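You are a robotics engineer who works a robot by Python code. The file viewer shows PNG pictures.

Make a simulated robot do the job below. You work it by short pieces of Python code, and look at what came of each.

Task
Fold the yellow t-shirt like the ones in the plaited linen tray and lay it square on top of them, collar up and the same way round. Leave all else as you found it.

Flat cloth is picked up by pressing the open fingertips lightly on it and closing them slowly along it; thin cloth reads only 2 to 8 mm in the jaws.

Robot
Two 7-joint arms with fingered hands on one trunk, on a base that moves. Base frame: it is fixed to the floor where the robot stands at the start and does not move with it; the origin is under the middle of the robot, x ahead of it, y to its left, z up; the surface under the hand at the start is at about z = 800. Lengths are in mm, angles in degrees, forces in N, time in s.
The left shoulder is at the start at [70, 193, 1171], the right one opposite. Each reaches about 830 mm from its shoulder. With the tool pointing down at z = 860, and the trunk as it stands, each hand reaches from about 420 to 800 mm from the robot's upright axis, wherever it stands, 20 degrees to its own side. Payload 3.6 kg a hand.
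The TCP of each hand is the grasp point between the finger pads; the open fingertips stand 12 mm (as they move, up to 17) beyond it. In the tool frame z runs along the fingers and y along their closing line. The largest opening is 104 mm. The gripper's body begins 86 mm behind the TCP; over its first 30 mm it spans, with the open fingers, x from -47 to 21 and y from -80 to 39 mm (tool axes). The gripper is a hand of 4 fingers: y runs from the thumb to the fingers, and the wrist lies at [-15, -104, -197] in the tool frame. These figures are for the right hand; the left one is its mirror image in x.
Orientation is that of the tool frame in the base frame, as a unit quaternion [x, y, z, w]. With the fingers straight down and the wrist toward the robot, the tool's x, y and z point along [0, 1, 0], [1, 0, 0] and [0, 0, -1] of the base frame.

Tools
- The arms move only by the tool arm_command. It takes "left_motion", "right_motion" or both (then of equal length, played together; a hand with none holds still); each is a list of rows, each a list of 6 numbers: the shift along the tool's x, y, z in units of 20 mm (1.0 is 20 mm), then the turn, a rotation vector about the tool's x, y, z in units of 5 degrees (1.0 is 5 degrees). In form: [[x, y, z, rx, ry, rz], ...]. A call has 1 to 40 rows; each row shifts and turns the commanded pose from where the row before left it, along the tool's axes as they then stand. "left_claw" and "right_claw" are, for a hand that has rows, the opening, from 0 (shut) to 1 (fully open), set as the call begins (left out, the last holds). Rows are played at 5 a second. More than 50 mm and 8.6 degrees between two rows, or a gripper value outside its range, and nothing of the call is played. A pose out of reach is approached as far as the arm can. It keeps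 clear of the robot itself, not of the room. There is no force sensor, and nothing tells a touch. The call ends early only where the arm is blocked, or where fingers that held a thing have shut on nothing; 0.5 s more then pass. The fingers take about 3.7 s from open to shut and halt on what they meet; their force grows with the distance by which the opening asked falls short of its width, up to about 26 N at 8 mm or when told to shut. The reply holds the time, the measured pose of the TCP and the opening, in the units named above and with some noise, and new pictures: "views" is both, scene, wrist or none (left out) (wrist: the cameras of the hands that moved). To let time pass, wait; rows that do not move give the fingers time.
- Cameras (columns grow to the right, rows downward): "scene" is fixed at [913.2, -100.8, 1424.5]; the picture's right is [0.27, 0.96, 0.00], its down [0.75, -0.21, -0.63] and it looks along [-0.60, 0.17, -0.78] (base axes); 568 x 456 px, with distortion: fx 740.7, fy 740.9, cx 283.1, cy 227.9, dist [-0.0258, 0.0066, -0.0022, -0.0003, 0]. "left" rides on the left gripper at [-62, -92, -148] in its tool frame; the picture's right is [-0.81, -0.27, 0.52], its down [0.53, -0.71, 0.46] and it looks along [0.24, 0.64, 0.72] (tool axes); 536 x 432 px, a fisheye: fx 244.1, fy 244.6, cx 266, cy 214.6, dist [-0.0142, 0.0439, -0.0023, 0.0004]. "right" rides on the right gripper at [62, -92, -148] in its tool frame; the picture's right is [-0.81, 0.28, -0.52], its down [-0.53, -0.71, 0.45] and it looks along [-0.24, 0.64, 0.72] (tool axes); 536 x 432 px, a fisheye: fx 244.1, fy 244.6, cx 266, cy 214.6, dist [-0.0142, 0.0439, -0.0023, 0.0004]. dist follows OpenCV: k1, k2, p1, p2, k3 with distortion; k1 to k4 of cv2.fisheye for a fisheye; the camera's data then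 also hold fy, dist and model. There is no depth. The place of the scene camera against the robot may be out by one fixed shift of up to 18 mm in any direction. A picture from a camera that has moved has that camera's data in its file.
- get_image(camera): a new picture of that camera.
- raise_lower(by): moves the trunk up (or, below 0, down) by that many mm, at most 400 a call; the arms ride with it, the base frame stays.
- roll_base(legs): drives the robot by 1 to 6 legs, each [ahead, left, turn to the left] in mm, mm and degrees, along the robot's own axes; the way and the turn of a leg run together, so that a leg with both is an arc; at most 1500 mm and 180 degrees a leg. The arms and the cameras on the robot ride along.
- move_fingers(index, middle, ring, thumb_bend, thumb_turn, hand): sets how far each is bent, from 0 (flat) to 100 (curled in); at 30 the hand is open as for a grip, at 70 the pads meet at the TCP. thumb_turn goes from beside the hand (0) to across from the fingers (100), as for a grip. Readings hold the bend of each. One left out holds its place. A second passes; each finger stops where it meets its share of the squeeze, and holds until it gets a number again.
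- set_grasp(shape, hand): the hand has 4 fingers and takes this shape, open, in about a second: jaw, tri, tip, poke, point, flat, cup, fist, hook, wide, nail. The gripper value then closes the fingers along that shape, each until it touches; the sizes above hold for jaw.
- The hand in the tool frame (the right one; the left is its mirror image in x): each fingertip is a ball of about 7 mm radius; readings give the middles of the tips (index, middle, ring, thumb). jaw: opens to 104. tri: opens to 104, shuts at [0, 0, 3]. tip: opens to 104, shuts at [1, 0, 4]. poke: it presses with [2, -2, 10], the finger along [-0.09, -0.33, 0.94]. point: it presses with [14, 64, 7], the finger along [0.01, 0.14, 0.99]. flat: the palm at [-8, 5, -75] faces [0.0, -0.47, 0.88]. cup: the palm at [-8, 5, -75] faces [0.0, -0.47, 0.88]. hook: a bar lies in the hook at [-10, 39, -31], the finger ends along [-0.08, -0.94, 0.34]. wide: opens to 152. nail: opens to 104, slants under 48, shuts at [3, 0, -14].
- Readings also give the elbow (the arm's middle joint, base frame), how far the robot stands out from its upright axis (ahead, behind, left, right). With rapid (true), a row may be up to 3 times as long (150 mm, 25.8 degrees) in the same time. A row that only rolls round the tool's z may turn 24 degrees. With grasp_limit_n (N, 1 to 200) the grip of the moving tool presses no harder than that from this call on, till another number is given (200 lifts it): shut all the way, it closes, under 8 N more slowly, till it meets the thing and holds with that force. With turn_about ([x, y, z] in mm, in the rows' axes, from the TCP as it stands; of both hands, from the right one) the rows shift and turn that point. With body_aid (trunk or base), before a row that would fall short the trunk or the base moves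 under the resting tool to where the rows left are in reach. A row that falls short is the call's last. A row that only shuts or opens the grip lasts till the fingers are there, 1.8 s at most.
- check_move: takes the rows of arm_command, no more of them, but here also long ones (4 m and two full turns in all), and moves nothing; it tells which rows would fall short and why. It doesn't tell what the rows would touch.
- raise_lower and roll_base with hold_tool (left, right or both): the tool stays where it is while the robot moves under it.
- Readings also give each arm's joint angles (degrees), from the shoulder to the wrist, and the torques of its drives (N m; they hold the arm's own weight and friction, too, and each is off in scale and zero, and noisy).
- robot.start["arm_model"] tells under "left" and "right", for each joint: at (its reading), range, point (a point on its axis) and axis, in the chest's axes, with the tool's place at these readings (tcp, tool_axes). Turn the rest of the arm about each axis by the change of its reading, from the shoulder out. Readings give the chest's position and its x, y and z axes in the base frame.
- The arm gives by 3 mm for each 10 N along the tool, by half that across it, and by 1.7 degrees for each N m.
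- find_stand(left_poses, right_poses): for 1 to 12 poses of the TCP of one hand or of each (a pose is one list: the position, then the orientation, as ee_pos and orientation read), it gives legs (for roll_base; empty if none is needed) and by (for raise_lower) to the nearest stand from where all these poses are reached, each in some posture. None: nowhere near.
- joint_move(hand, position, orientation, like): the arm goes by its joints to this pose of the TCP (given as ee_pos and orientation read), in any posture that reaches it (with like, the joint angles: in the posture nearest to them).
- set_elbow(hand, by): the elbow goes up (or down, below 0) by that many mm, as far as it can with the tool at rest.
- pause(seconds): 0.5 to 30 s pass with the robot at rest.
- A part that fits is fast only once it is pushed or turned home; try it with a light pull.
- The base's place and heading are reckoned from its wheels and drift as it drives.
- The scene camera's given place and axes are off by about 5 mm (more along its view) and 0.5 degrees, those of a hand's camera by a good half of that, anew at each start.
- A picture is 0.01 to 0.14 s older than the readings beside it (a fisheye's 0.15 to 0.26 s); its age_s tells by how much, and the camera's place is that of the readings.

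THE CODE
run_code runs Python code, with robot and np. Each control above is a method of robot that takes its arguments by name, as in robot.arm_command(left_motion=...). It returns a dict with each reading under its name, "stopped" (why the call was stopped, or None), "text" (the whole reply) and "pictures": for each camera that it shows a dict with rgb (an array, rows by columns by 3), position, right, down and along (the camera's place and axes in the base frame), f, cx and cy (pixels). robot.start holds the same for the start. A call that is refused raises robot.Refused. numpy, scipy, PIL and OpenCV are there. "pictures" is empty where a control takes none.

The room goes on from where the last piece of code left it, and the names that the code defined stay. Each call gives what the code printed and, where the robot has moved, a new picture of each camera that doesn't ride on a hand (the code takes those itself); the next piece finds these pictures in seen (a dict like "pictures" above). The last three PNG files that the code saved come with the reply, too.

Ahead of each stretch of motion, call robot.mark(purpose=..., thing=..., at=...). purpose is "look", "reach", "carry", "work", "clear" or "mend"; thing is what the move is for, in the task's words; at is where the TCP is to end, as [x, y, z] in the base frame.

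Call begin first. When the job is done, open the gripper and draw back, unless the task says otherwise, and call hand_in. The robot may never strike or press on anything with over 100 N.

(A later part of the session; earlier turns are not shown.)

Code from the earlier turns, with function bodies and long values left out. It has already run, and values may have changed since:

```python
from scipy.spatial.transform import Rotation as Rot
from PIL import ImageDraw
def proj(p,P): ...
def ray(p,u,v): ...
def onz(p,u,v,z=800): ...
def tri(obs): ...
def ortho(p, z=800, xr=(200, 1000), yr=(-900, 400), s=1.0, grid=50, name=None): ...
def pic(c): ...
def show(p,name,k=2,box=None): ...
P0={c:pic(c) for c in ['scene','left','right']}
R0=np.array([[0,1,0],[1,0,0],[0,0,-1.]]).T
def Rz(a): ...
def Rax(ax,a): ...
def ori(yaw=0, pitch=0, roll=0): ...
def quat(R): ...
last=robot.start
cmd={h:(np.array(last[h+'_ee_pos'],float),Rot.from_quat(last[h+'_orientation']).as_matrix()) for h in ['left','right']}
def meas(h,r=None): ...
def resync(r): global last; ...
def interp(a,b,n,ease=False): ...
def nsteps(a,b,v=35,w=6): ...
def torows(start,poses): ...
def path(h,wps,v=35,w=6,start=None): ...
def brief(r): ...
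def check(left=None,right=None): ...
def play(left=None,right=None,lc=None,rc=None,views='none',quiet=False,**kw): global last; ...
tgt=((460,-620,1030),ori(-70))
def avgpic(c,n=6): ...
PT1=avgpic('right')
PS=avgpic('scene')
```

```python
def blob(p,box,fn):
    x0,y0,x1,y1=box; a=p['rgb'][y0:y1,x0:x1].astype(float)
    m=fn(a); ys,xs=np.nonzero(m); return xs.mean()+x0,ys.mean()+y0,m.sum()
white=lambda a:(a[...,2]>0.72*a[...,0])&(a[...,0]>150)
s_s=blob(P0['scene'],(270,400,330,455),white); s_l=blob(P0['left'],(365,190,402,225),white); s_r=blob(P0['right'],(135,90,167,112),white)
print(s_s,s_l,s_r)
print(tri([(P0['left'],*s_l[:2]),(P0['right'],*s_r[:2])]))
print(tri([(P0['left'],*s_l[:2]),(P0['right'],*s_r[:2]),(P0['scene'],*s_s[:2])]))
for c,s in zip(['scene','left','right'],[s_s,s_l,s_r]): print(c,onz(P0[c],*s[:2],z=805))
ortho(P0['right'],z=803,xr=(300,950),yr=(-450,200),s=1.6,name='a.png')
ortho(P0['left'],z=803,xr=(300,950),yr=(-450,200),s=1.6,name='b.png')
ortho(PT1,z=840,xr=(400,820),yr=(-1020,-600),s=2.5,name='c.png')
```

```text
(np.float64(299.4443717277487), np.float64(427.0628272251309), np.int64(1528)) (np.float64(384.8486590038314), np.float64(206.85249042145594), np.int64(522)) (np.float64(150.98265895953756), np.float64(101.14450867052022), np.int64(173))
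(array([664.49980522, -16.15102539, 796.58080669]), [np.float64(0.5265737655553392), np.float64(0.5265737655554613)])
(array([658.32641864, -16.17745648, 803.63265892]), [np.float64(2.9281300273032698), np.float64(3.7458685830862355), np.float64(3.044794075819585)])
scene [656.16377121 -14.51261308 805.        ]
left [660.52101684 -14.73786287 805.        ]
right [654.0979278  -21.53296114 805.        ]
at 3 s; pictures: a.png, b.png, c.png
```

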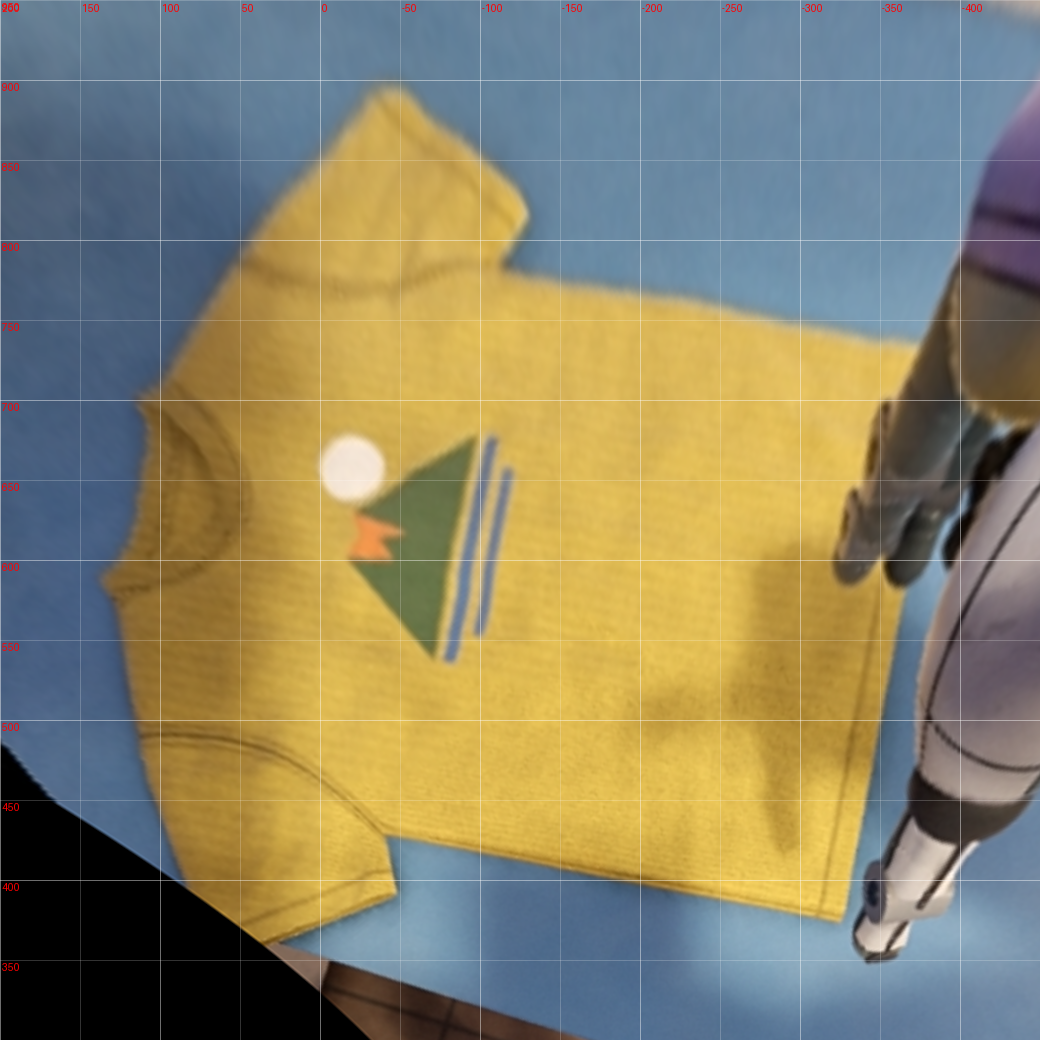

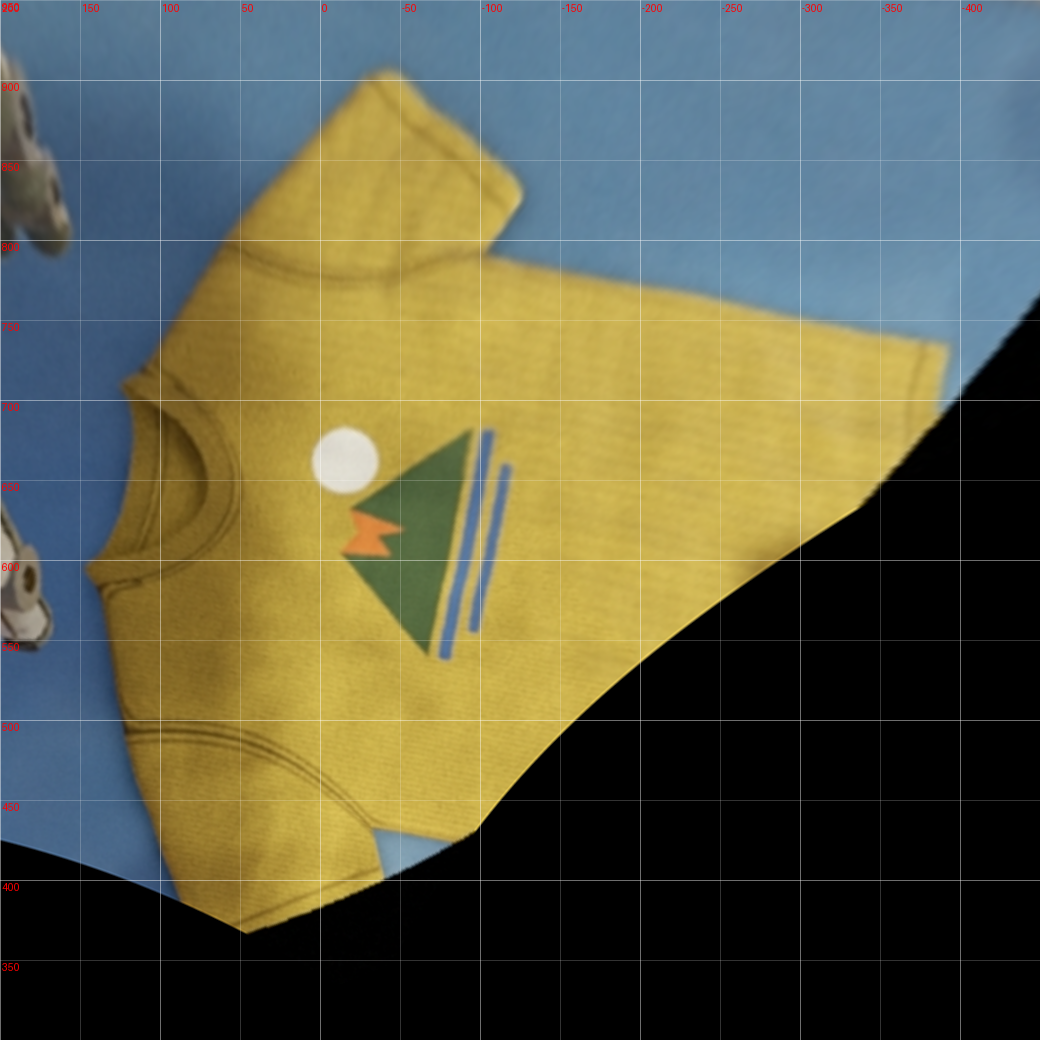

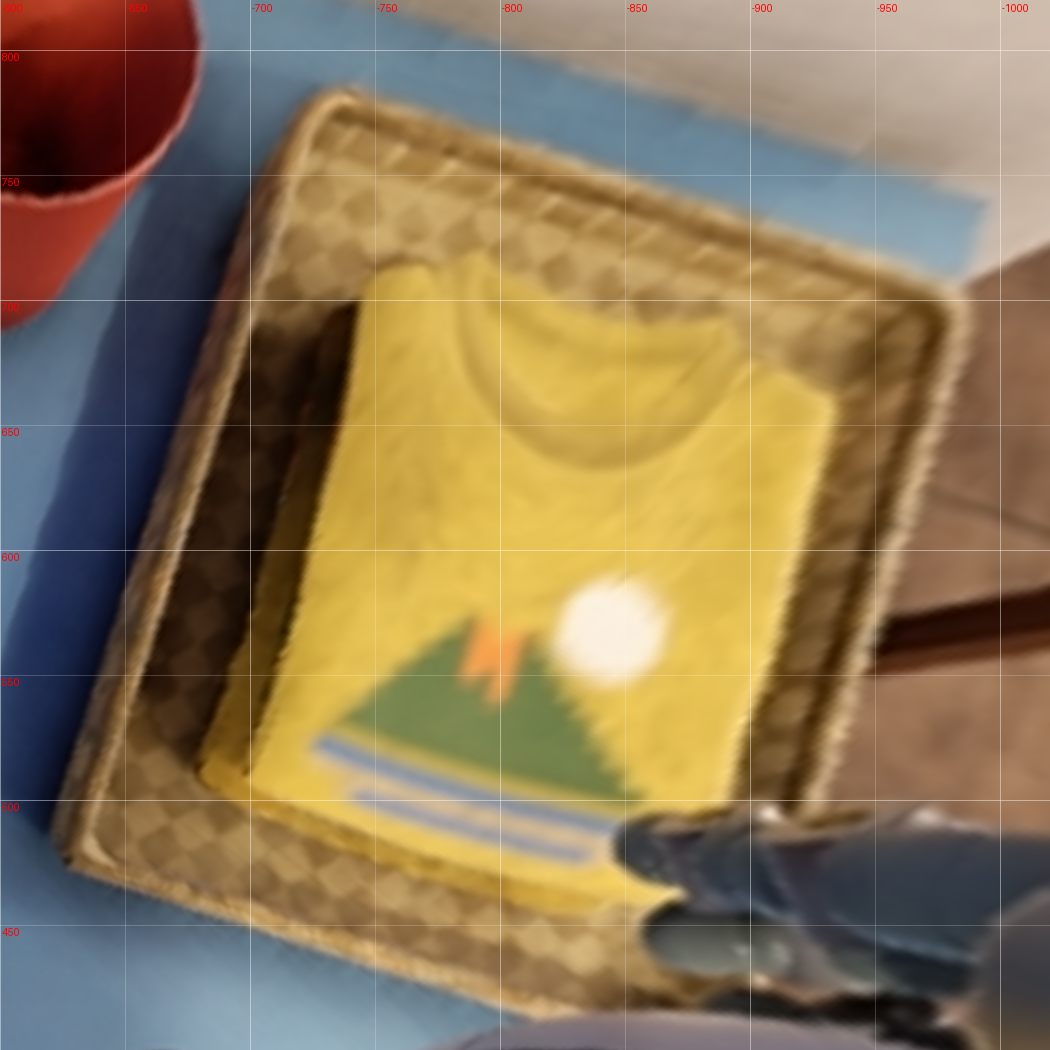

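```python
for nm,c,uv in [('far-left corner','left',(195,148)),('near-left corner','left',(158,402)),('left edge','left',(164,310)),('far-left corner','right',(179,14)),('left edge','right',(65,15))]:
    print(nm,onz(P0[c],*uv,z=797).round())
for uv in [(365,342),(232,108),(77,185),(0,125)]: print(onz(PT1,*uv,z=797).round())
# wall top corner
print(ray(P0['left'],112,75),P0['left']['position'])
H=np.array([554,-360.5]);ua=-10.9
U=np.array([np.cos(np.radians(ua)),np.sin(np.radians(ua))]);V=np.array([-U[1],U[0]])
def S(u,v,z): return np.r_[H+u*U+v*V,z]
gL=S(97,455,812);gR=S(97,25,812);print(gL,gR)
L=[(gL+[0,0,60],ori(ua)),(gL,ori(ua)),(gL+[0,0,100],ori(ua,15)),((800,100,1200),ori(0,60)),((460,100,830),ori(0,45))]
Rr=[(gR+[0,0,60],ori(ua)),(gR,ori(ua)),(gR+[0,0,100],ori(ua,15)),((800,-330,1200),ori(0,60)),((460,-330,830),ori(0,45))]
print(check(left=L,right=Rr))
```

```text
far-left corner [1190.  305.  797.]
near-left corner [518. 517. 797.]
left edge [711. 459. 797.]
far-left corner [1177.  279.  797.]
left edge [783. 419. 797.]
[  88. -840.  797.]
[  770. -1054.   797.]
[ 733. -591.  797.]
[ 946. -511.  797.]
[0.93782113 0.34570621 0.03128482] [ 492.2   50.4 1120.8]
[735.28842169  67.94895631 812.        ] [ 653.97738121 -354.29329015  812.        ]
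every row is in reach
left fingertips at the last pose, as now bent (base frame): [[503.0, 94.0, 869.0], [505.0, 111.0, 869.0], [502.0, 128.0, 872.0], [420.0, 100.0, 787.0]]
right fingertips at the last pose, as now bent (base frame): [[503.0, -324.0, 869.0], [505.0, -341.0, 869.0], [502.0, -358.0, 872.0], [420.0, -330.0, 787.0]]
at 3 s; pictures: scene
```

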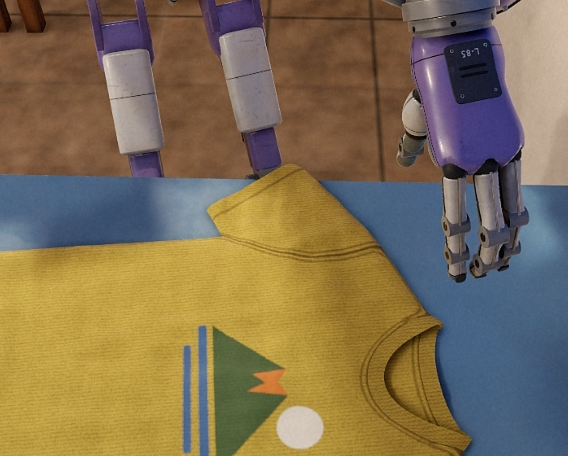

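```python
def path2(wl,wr,v=35,w=6,ease=False):
    a,b=cmd['left'],cmd['right'];L=[];Rr=[]
    for x,y in zip(wl,wr):
        x=(np.array(x[0],float),x[1]);y=(np.array(y[0],float),y[1])
        n=max(nsteps(a,x,v,w),nsteps(b,y,v,w))
        L+=interp(a,x,n,ease);Rr+=interp(b,y,n,ease);a,b=x,y
    return L,Rr
def tips(h,r=None):
    r=r or last; p,R=meas(h,r); return p+np.array(r[h+'_fingertips'])@R.T
gL=S(100,452,812);gR=S(100,24,812)
robot.mark(purpose='reach',thing='yellow t-shirt, far fold line at shoulder and hem',at=gR.round().tolist())
L,Rr=path2([(S(100,452,860),ori(ua))],[(S(100,24,860),ori(ua))],v=30,w=5,ease=True)
r=play(L,Rr,lc=0.55,rc=0.55)
print(r['left_fingertips'],r['right_fingertips'],r['left_bend'],r['right_bend'],r['left_joint torques'],r['right_joint torques'])
P1={c:avgpic(c,3) for c in ['left','right','scene']}
show(P1['left'],'a.png');show(P1['right'],'b.png')
```

```text
t=6.2 stopped=None
 left: [737.   64.2 860.5] err=[-0.7 -0.2  0.5] ang=0.2 open=55.9 elbow=[361.0, 183.0, 1056.0] q=[92.1, 1.4, -36.2, 37.3, 26.7, -58.8, 10.6]
 right: [ 656.2 -356.   859.1] err=[-0.5 -0.2 -0.9] ang=0.3 open=56.2 elbow=[313.0, -385.0, 1218.0] q=[-45.7, 139.2, 33.2, 72.3, 81.5, -23.7, 58.0]
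 base=[2.5, 1.1, 0.2] chest=[51.8, -0.0, 1180.6]
[[-5.7, 35.4, 3.7], [11.0, 35.8, 4.2], [26.7, 35.4, 0.3], [-0.3, -35.8, 2.9]] [[6.5, 36.0, 4.0], [-11.0, 36.6, 3.2], [-26.9, 35.5, -0.4], [0.1, -37.3, 3.1]] [48.0, 48.0, 48.0, 49.0, 100.0] [48.0, 48.0, 48.0, 50.0, 100.0] [19.36, -0.4, 2.27, 4.23, -0.05, 0.36, -0.04] [17.29, 2.57, 4.41, -3.22, -0.16, 0.42, 0.07]
at 6 s; pictures: scene, a.png, b.png
```

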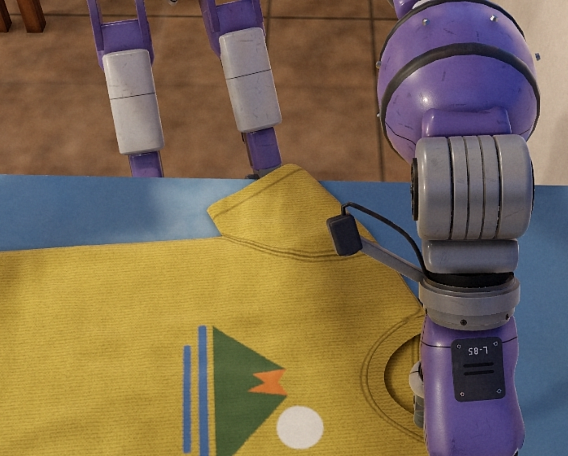

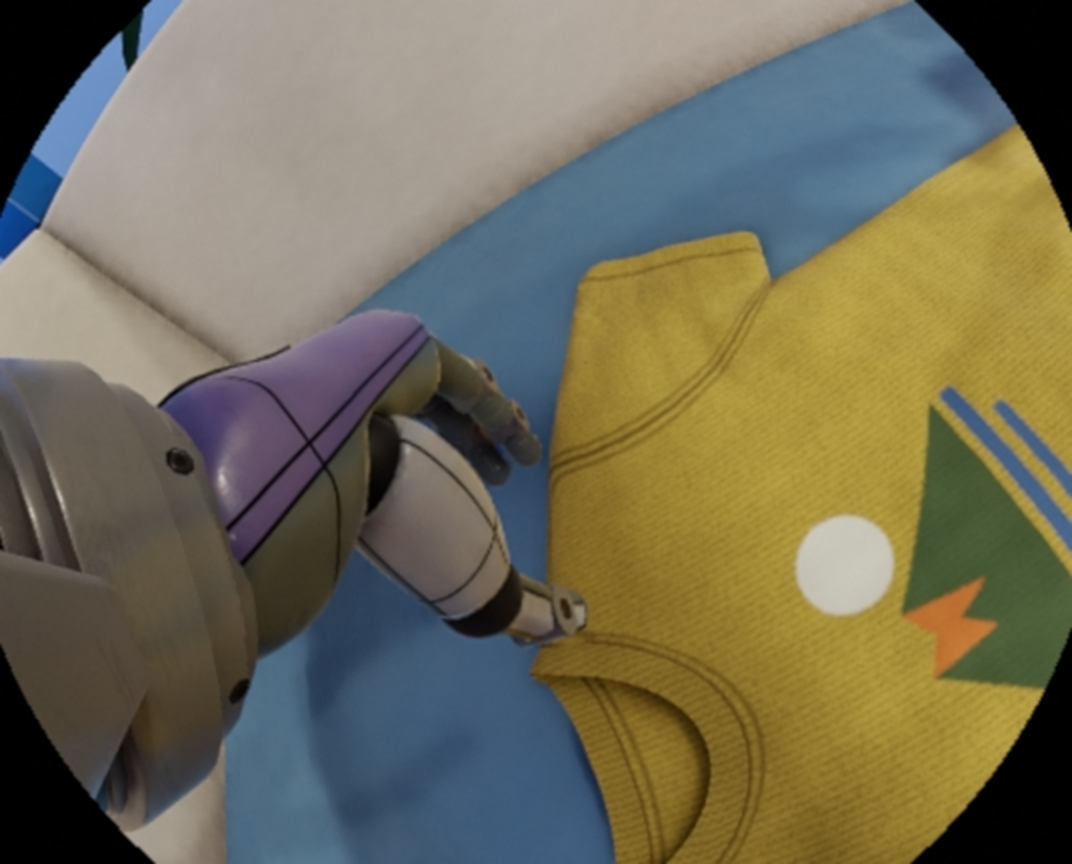

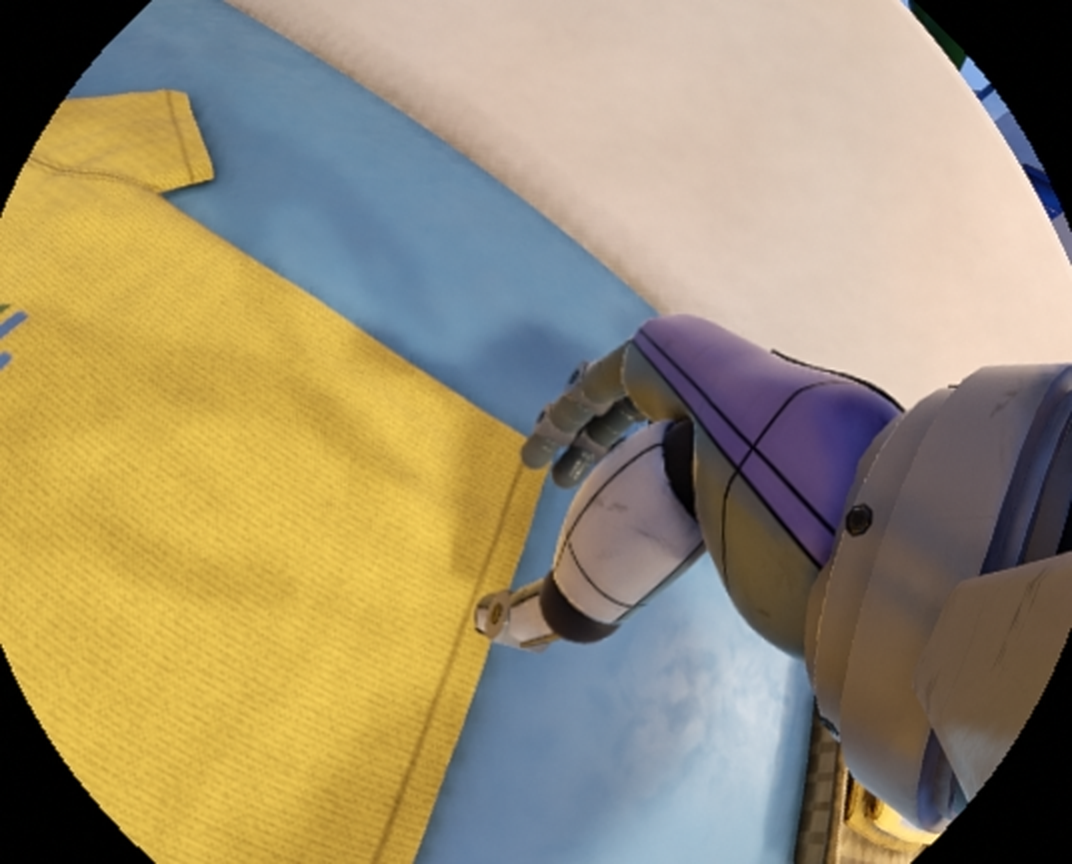

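```python
s_l1=blob(P1['left'],(392,250,455,315),white)
print(s_l1,tri([(P0['left'],*s_l[:2]),(P1['left'],*s_l1[:2])]),tri([(P0['left'],*s_l[:2]),(P1['left'],*s_l1[:2]),(P0['right'],*s_r[:2])]))
print('armpit',tri([(P1['left'],386,141),(P1['right'],80,97),(P0['left'],382,130),(P0['right'],216.5,101)]))
print('sleeve low',tri([(P1['left'],377,117),(P1['right'],107,89.5),(P0['left'],381,115),(P0['right'],229,99.5)]))
def orthom(p,z,xr,yr,s,name,marks=(),grid=50):
    I=ortho(p,z=z,xr=xr,yr=yr,s=s,grid=grid);D=ImageDraw.Draw(I)
    for m in marks:
        c=(yr[1]-m[1])*s;r=(xr[1]-m[0])*s;D.ellipse([c-4,r-4,c+4,r+4],outline=(255,0,0),width=2)
    I.save(name)
orthom(P1['left'],801,(600,950),(-200,200),2.5,'a.png',tips('left'))
orthom(P1['right'],801,(500,850),(-450,-50),2.5,'b.png',tips('right'))
```

```text
(np.float64(421.84904661016947), np.float64(282.09216101694915), np.int64(1888)) (array([660.21947843, -14.88005303, 805.58762328]), [np.float64(0.2583598701273281), np.float64(0.2583598701273163)]) (array([662.32358318, -16.47327479, 798.46489184]), [np.float64(1.5725551129002684), np.float64(1.2346859512409893), np.float64(0.6937029399915231)])
armpit (array([ 798.20505715, -108.11112711,  793.41108071]), [np.float64(0.23031248900160792), np.float64(1.9856212704075438), np.float64(1.8205395562605846), np.float64(2.572093965033922)])
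sleeve low (array([ 829.04271597, -129.28880067,  797.84800723]), [np.float64(2.1072334223645774), np.float64(2.2886552562083637), np.float64(1.5833424398876486), np.float64(1.6223749759504649)])
at 6 s; pictures: a.png, b.png
```

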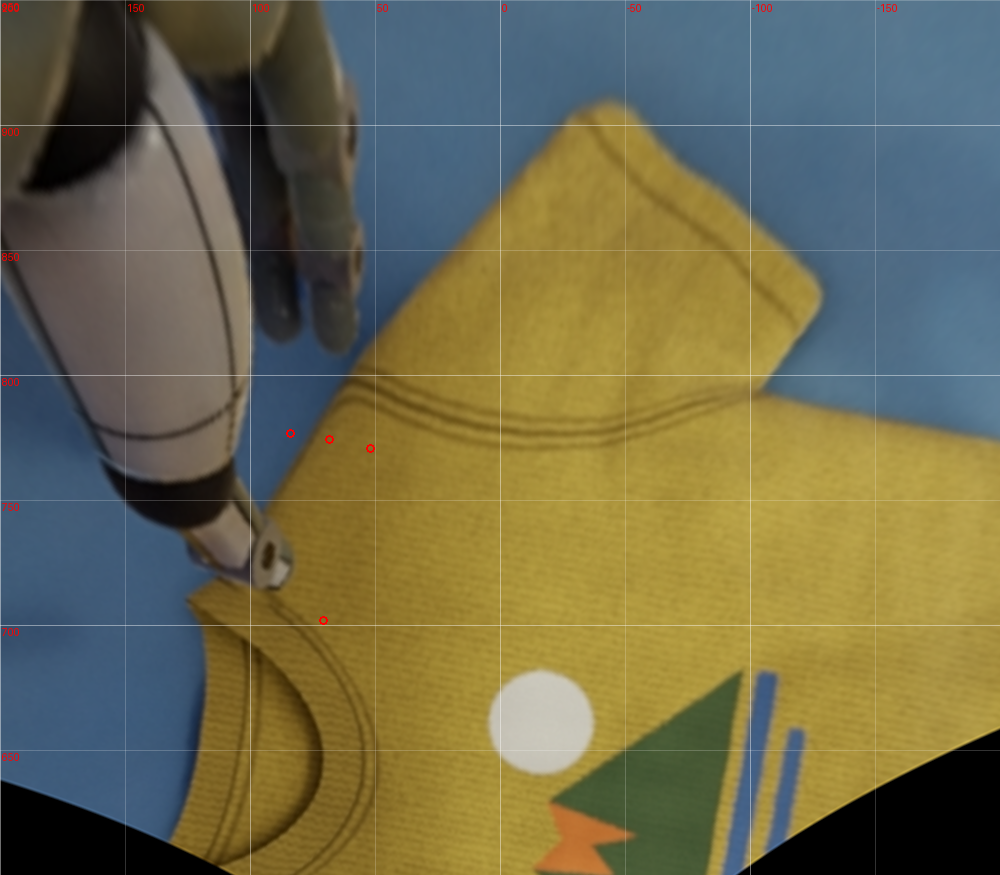

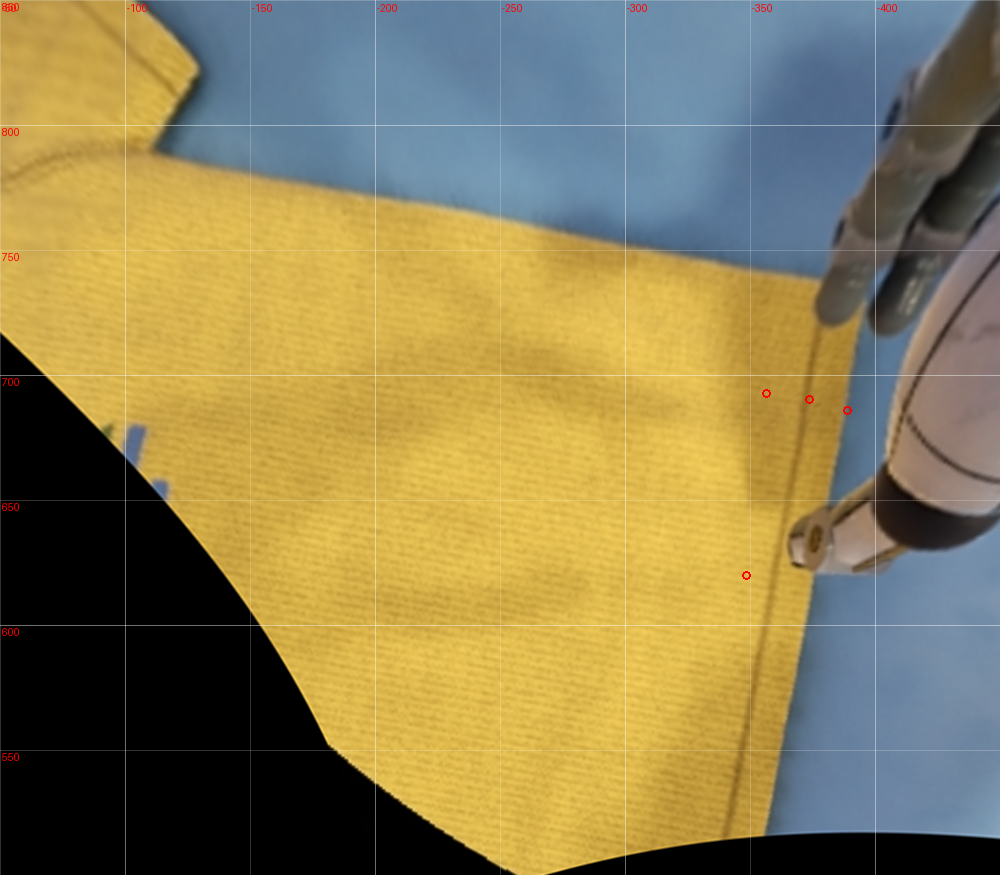

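```python
AM=robot.start['arm_model']
def fk(h,q,r=None,full=False):
    r=r or last
    m=AM[h];C=np.array(r['chest axes']).T;c0=np.array(r['chest position'])
    Rr_=np.eye(3);t=np.zeros(3);pts=[];axs=[]
    for i in range(7):
        p=Rr_@np.array(m['point'][i])+t;a=Rr_@np.array(m['axis'][i]);pts.append(p);axs.append(a)
        Q=Rot.from_rotvec(a/np.linalg.norm(a)*np.radians(q[i]-m['at'][i])).as_matrix()
        Rr_=Q@Rr_;t=Q@(t-p)+p
    tcp=Rr_@np.array(m['tcp'])+t;T=Rr_@np.array(m['tool_axes']).T
    pts=np.array(pts)@C.T+c0;axs=np.array(axs)@C.T
    return (C@tcp+c0,C@T,pts,axs) if full else (C@tcp+c0,C@T)
def jac(h,r=None):
    r=r or last
    p,T,pts,axs=fk(h,r[h+'_joint angles'],r,True)
    return np.cross(axs,p-pts)/1000
for h in cmd: print(fk(h,last[h+'_joint angles'])[0].round(1),last[h+'_ee_pos'])
def dforce(h,r0,r1):
    J=jac(h,r1);d=np.array(r1[h+'_joint torques'])-np.array(r0[h+'_joint torques'])
    return -np.linalg.lstsq(J,d,rcond=None)[0]
def status(r,r0=None):
    for h in cmd:
        p,R=meas(h,r)
        print(' ',h,p.round(1),'err',(p-cmd[h][0]).round(1),'open',r[h+'_opening'],'tipz',tips(h,r)[:,2].round(1),'F',dforce(h,r0,r).round(1) if r0 else '')
L,Rr=path2([(S(100,451,820),ori(ua))],[(S(100,24,820),ori(ua))],v=12)
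rb=play(L,Rr,quiet=True);status(rb)
zz={'left':820,'right':820};done={'left':False,'right':False}
for i in range(6):
    for h in zz:
        if not done[h]: zz[h]-=3
    r=play([(S(100,451,zz['left']),ori(ua))],[(S(100,24,zz['right']),ori(ua))],quiet=True)
    print(zz);status(r,rb)
    for h in zz:
        if dforce(h,rb,r)[2]>4 or (meas(h)[0]-cmd[h][0])[2]>1.8: done[h]=True
    if all(done.values()): break
show(pic('left'),'a.png',3,box=(180,150,440,400));show(pic('right'),'b.png',3,box=(100,150,360,400))
```

```text
[737.4  64.9 860.9] [737.0, 64.2, 860.5]
[ 656.1 -355.4  858.7] [656.2, -356.0, 859.1]
  left [737.1  63.9 820.4] err [-0.4  0.4  0.4] open 55.9 tipz [816.6 816.1 819.9 817.6] F 
  right [ 656.4 -356.3  819.7] err [-0.3 -0.5 -0.3] open 56.2 tipz [815.7 816.6 820.3 816.5] F 
{'left': 817, 'right': 817}
  left [737.1  63.9 816.9] err [-0.4  0.4 -0.1] open 55.9 tipz [813.1 812.6 816.4 814.1] F [-0.2  0.2  0.8]
  right [ 656.5 -356.4  816.4] err [-0.2 -0.6 -0.6] open 56.2 tipz [812.4 813.3 816.9 813.2] F [-4.8  0.1  4.1]
{'left': 814, 'right': 817}
  left [737.1  63.8 814.1] err [-0.4  0.3  0.1] open 55.9 tipz [810.3 809.8 813.6 811.3] F [0.2 0.  0.3]
  right [ 656.5 -356.5  816.5] err [-0.2 -0.7 -0.5] open 56.2 tipz [812.5 813.4 817.1 813.3] F [-3.6 -0.3  2.9]
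{'left': 811, 'right': 817}
  left [737.4  63.6 813.3] err [-0.1  0.1  2.3] open 55.9 tipz [809.2 809.  812.8 810.5] F [-1.   0.9  4.1]
  right [ 656.2 -356.4  817. ] err [-0.5 -0.6  0. ] open 56.2 tipz [813.  813.9 817.6 813.8] F [-3.1 -0.6  3.9]
at 9 s; pictures: scene, a.png, b.png
```

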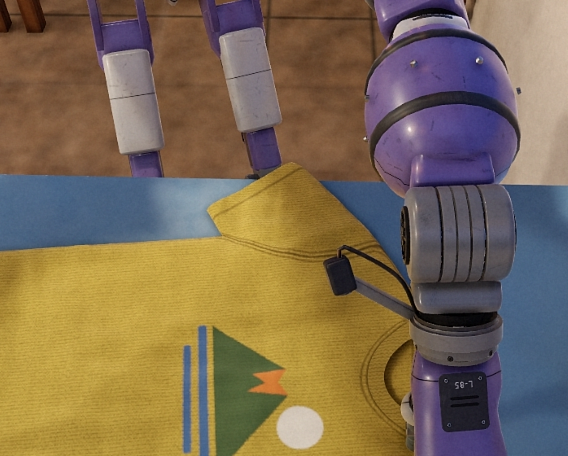

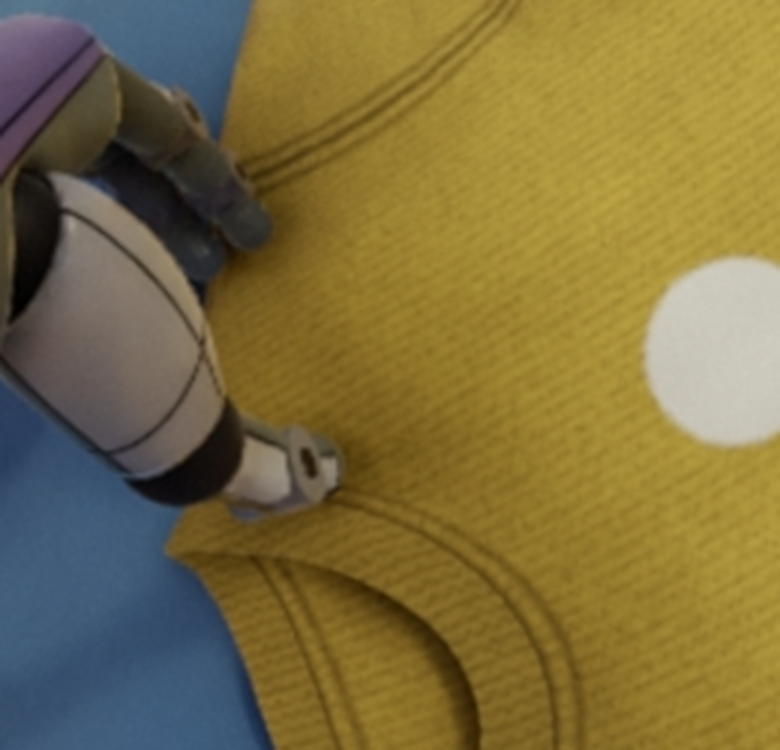

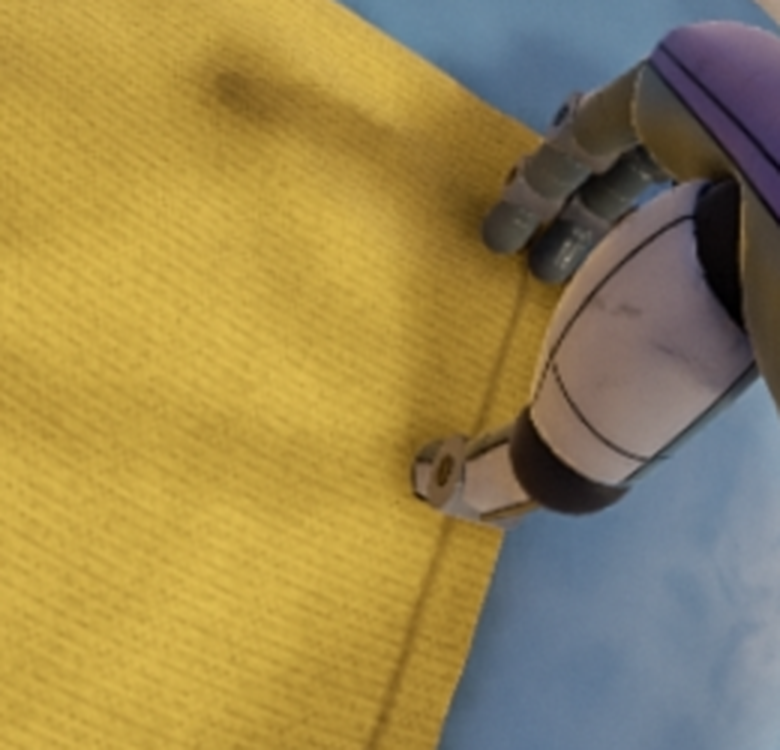

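```python
r=play([(S(100,451,810.5),ori(ua))],[(S(100,24,810.5),ori(ua))],quiet=True);status(r,rb)
def hold(h,n): return [cmd[h]]*n
if (meas('right')[0]-cmd['right'][0])[2]>1.0:
    robot.mark(purpose='work',thing='yellow t-shirt, pinch the fold line',at=S(100,24,810.5).round().tolist())
    r=play(hold('left',12),hold('right',12),lc=0,rc=0,quiet=True);status(r,rb)
    print(r['left_fingertips'],r['right_fingertips'])
show(pic('left'),'a.png',3,box=(180,150,440,400));show(pic('right'),'b.png',3,box=(100,150,360,400))
```

```text
left [738.   63.1 813.1] err [ 0.5 -0.4  2.6] open 57.8 tipz [809.2 808.5 812.8 809.7] F [-0.4  0.2  4.9]
  right [ 657.  -356.4  812.9] err [ 0.3 -0.6  2.4] open 56.2 tipz [809.6 809.5 813.4 809.7] F [-5.  -0.6  9.3]
  left [737.2  63.3 813.9] err [-0.3 -0.2  3.4] open 0.0 tipz [810.2 808.6 812.8 809.7] F [-2.1 -0.2  6.1]
  right [ 656.8 -355.7  813.5] err [0.1 0.1 3. ] open 0.0 tipz [808.4 808.9 812.7 810.2] F [-4.3 -0.2  9. ]
[[-6.3, 1.9, 3.7], [8.9, 4.7, 5.3], [27.4, -1.2, 1.0], [0.5, -11.6, 4.2]] [[7.1, 4.6, 5.1], [-12.0, 3.3, 4.6], [-26.6, 0.3, 0.8], [0.1, -11.7, 3.3]]
at 15 s; pictures: scene, a.png, b.png
```

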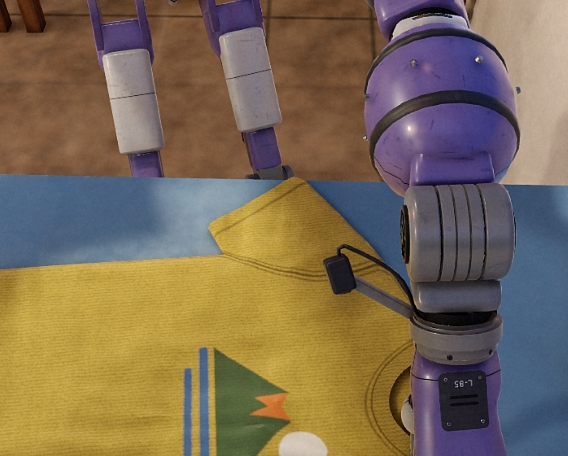

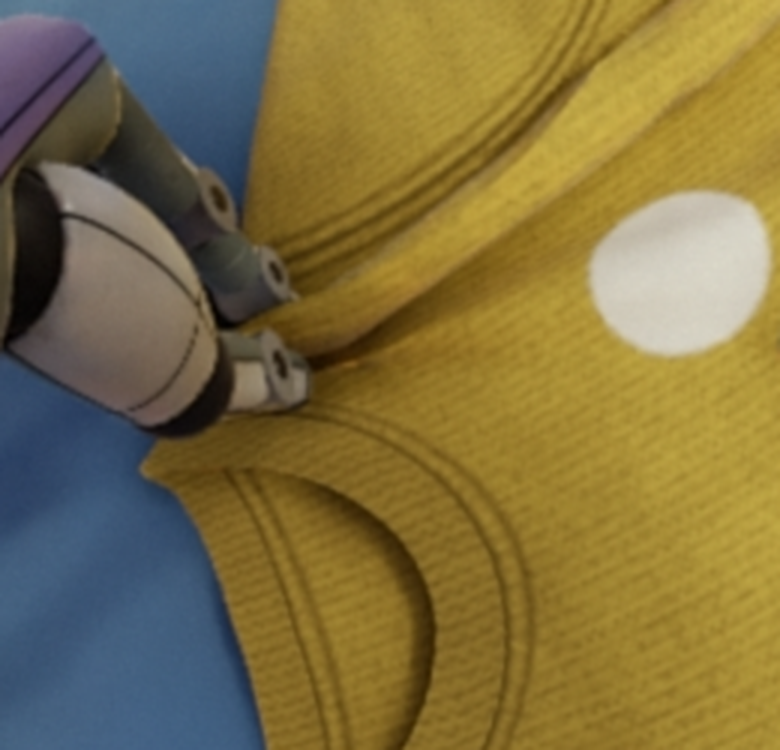

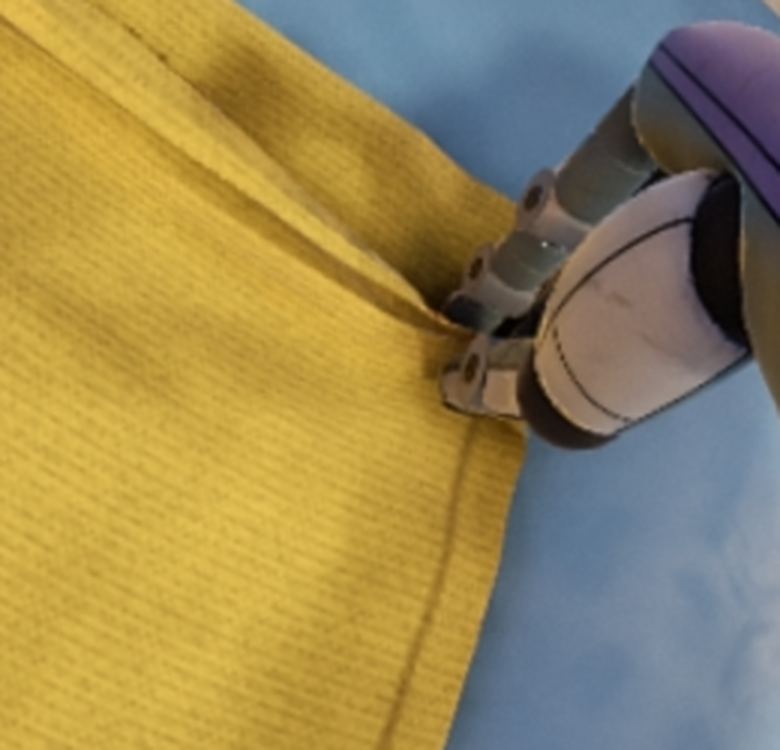

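```python
robot.mark(purpose='work',thing='yellow t-shirt, lift by the fold line',at=[720,-330,1200])
L,Rr=path2([(S(100,451,835),ori(ua)),(S(90,451,910),ori(ua,10))],[(S(100,24,835),ori(ua)),(S(90,24,910),ori(ua,10))],v=15)
r=play(L,Rr)
show(pic('left'),'a.png',2);show(pic('right'),'b.png',2)
```

```text
t=17.0 stopped=None
 left: [727.1  65.2 910.4] err=[-0.6 -0.1  0.4] ang=0.3 open=0.0 elbow=[342.1, 230.0, 1021.0] q=[84.7, 10.2, -38.4, 64.2, 23.3, -63.0, 20.5]
 right: [ 647.  -354.8  909.7] err=[ 0.1 -0.8 -0.3] ang=0.4 open=0.0 elbow=[275.0, -420.0, 1237.0] q=[-38.2, 130.2, 35.7, 87.7, 50.1, -29.1, 82.0]
 base=[2.5, 1.1, 0.2] chest=[51.9, -0.0, 1180.9]
at 17 s; pictures: scene, a.png, b.png
```

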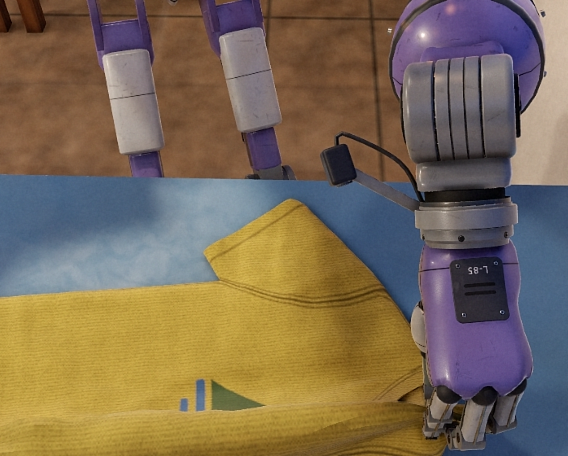

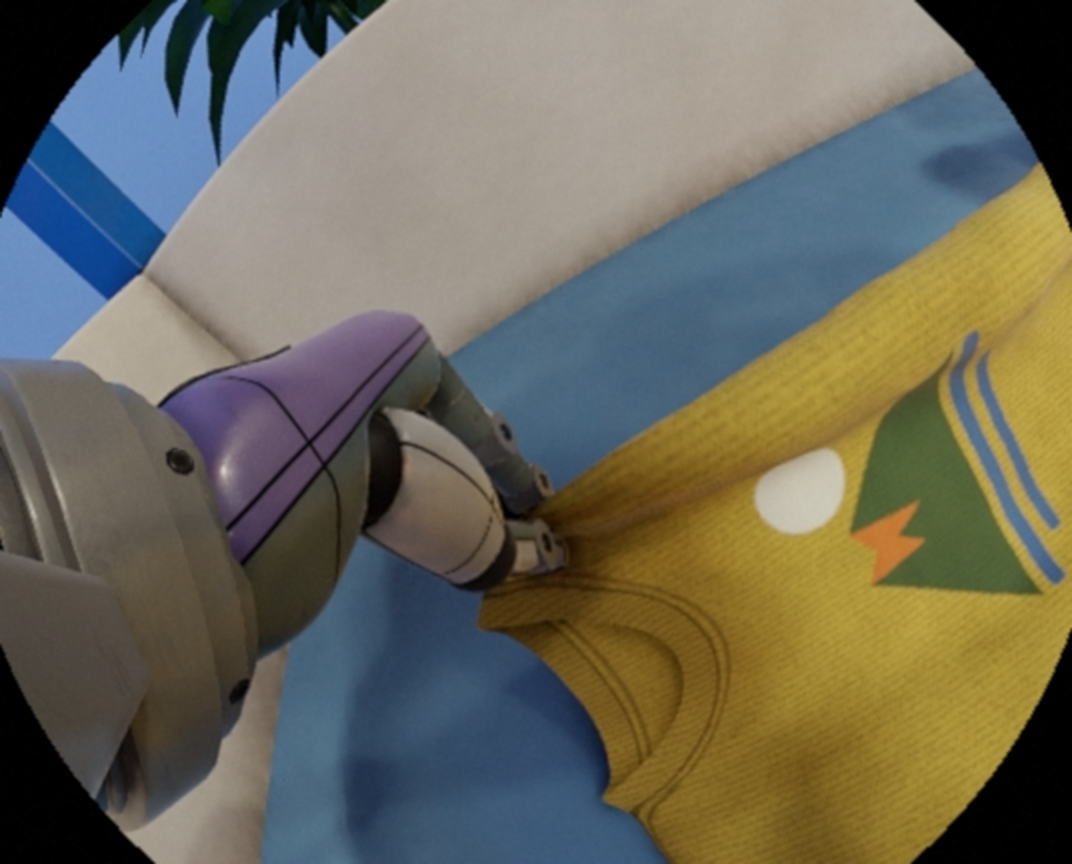

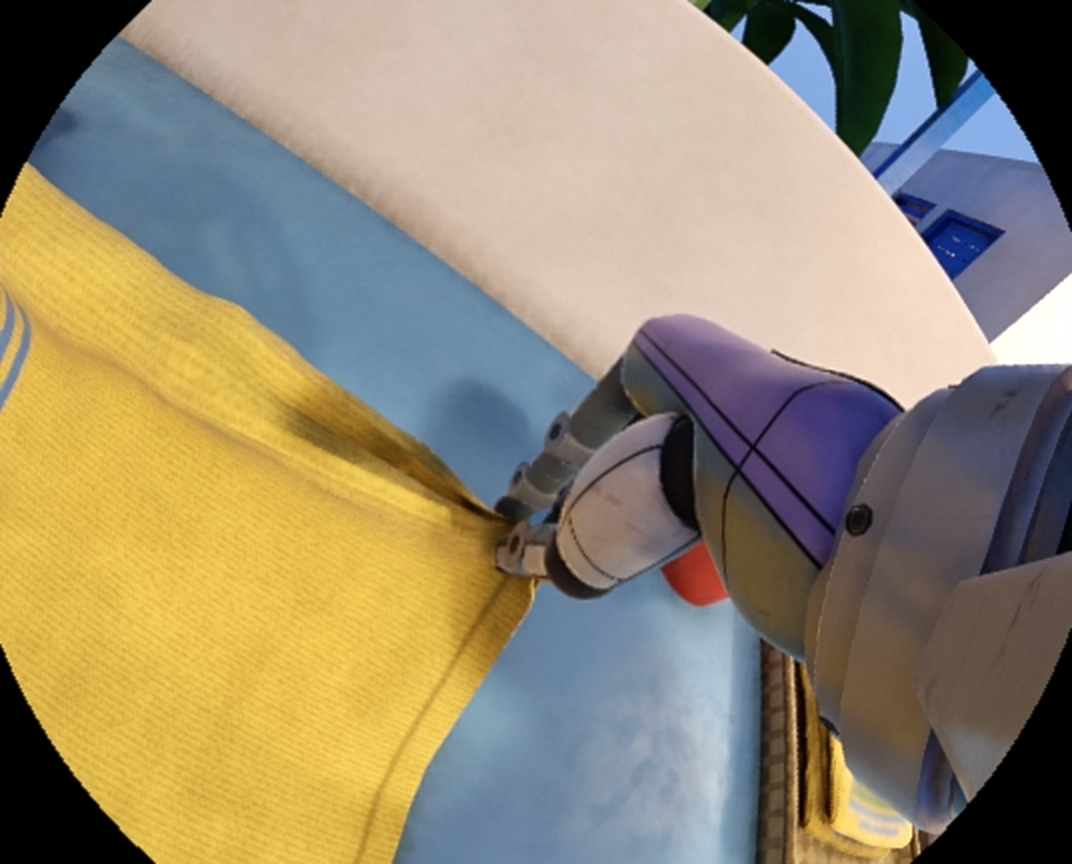

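```python
def pair(cx,cy,z,a,pitch,d=216.5,yawL=None,yawR=None):
    v=np.array([-np.sin(np.radians(a)),np.cos(np.radians(a))])
    c=np.array([cx,cy])
    return (np.r_[c+d*v,z],ori(a if yawL is None else yawL,pitch)),(np.r_[c-d*v,z],ori(a if yawR is None else yawR,pitch))
def pairs(lst,**kw):
    ps=[pair(*x,**kw) for x in lst]; return [p[0] for p in ps],[p[1] for p in ps]
wl,wr=pairs([(700,-135,1020,-8,25),(750,-122,1140,-4,40),(820,-110,1225,0,50)])
L,Rr=path2(wl,wr,v=22,w=4)
print(len(L),check(L,Rr))
robot.mark(purpose='work',thing='yellow t-shirt, lift by the fold line',at=wr[-1][0].round().tolist())
r=play(L,Rr)
P2={c:pic(c) for c in ['left','right']}
show(P2['left'],'a.png',2);show(P2['right'],'b.png',2)
```

```text
19 every row is in reach
left fingertips at the last pose, as now bent (base frame): [[825.0, 100.0, 1225.0], [826.0, 115.0, 1225.0], [820.0, 133.0, 1224.0], [816.0, 106.0, 1214.0]]
right fingertips at the last pose, as now bent (base frame): [[828.0, -320.0, 1224.0], [826.0, -339.0, 1224.0], [821.0, -354.0, 1223.0], [816.0, -326.0, 1214.0]]
t=21.5 stopped=None
 left: [ 819.8  106.1 1224.7] err=[-0.2 -0.4 -0.3] ang=0.2 open=0.0 elbow=[377.0, 224.0, 1120.0] q=[103.7, 8.7, -32.5, 61.4, 1.9, -47.3, 32.1]
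 right: [ 820.6 -326.1 1224.4] err=[ 0.6  0.4 -0.6] ang=0.3 open=0.0 elbow=[314.0, -362.0, 1272.0] q=[-36.2, 142.9, 53.8, 53.8, 29.2, -9.6, 89.5]
 base=[2.5, 1.1, 0.2] chest=[51.9, 0.1, 1181.6]
at 22 s; pictures: scene, a.png, b.png
```

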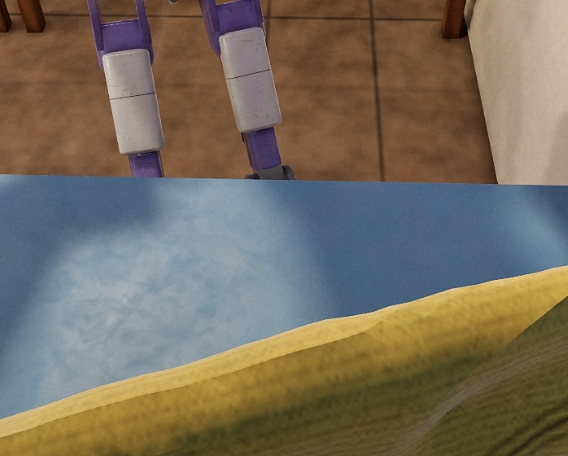

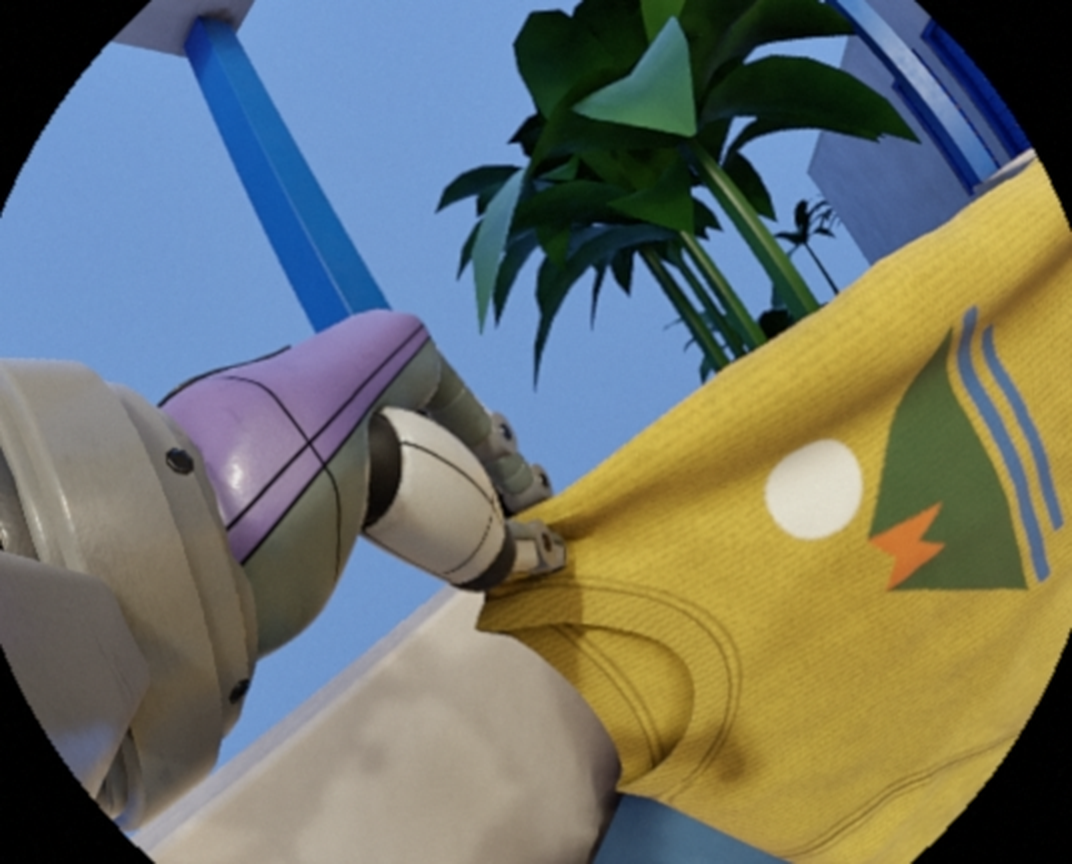

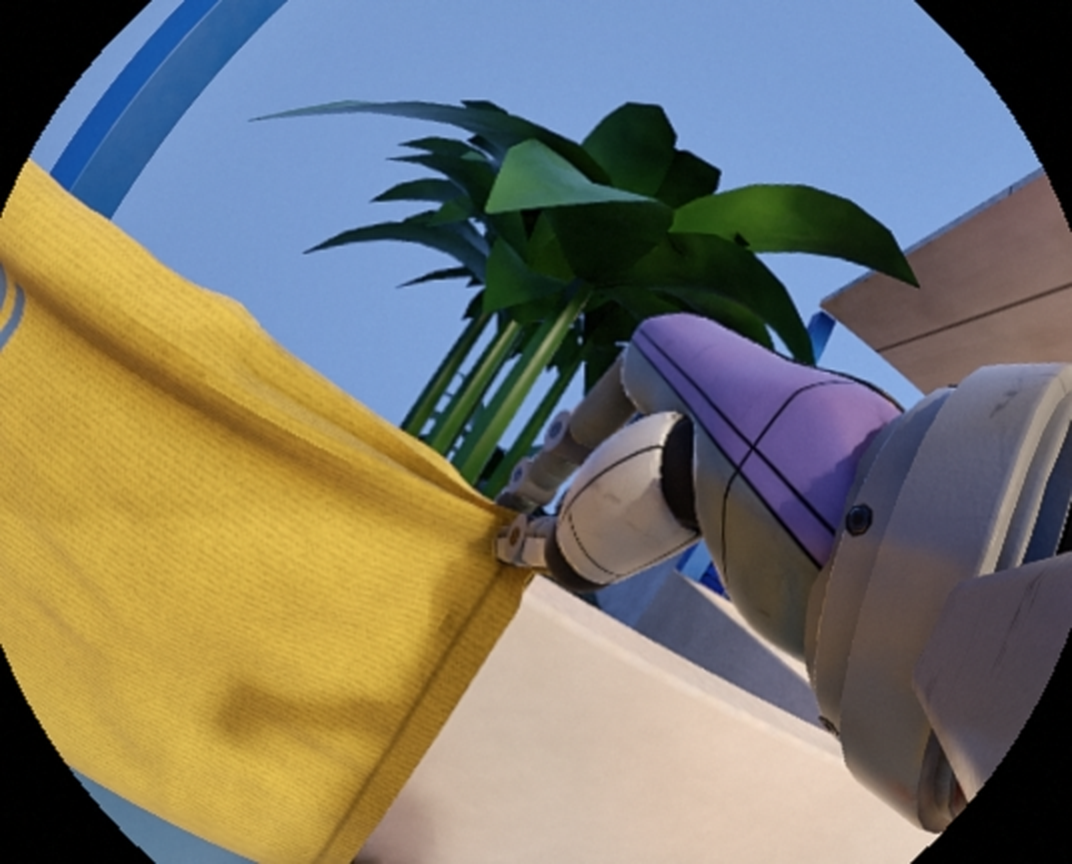

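```python
wl,wr=pairs([(845,-115,1195,0,48),(835,-118,1168,0,47),(785,-120,1130,0,45),(640,-120,990,0,38)])
L,Rr=path2(wl,wr,v=18,w=4)
print(len(L),check(L,Rr))
robot.mark(purpose='work',thing='yellow t-shirt, lay it face down with one side folded in',at=[452,-336,824])
r=play(L,Rr)
P2={c:pic(c) for c in ['left','right']}
show(P2['left'],'a.png',2);show(P2['right'],'b.png',2)
```

```text
21 every row is in reach
left fingertips at the last pose, as now bent (base frame): [[644.0, 91.0, 988.0], [646.0, 106.0, 988.0], [639.0, 124.0, 988.0], [633.0, 97.0, 980.0]]
right fingertips at the last pose, as now bent (base frame): [[649.0, -330.0, 989.0], [645.0, -351.0, 988.0], [641.0, -364.0, 988.0], [636.0, -335.0, 982.0]]
t=28.4 stopped=None
 left: [639.   96.8 990. ] err=[-1.   0.3  0. ] ang=0.3 open=0.0 elbow=[256.0, 289.0, 938.0] q=[61.9, 21.1, -34.9, 111.8, -9.6, -67.3, 43.0]
 right: [ 640.3 -336.6  988.9] err=[ 0.3 -0.1 -1.1] ang=0.4 open=0.0 elbow=[198.0, -478.0, 1183.0] q=[-49.8, 109.7, 57.7, 105.7, -6.4, -33.7, 105.6]
 base=[2.5, 1.1, 0.2] chest=[51.9, 0.0, 1180.7]
at 29 s; pictures: scene, a.png, b.png
```

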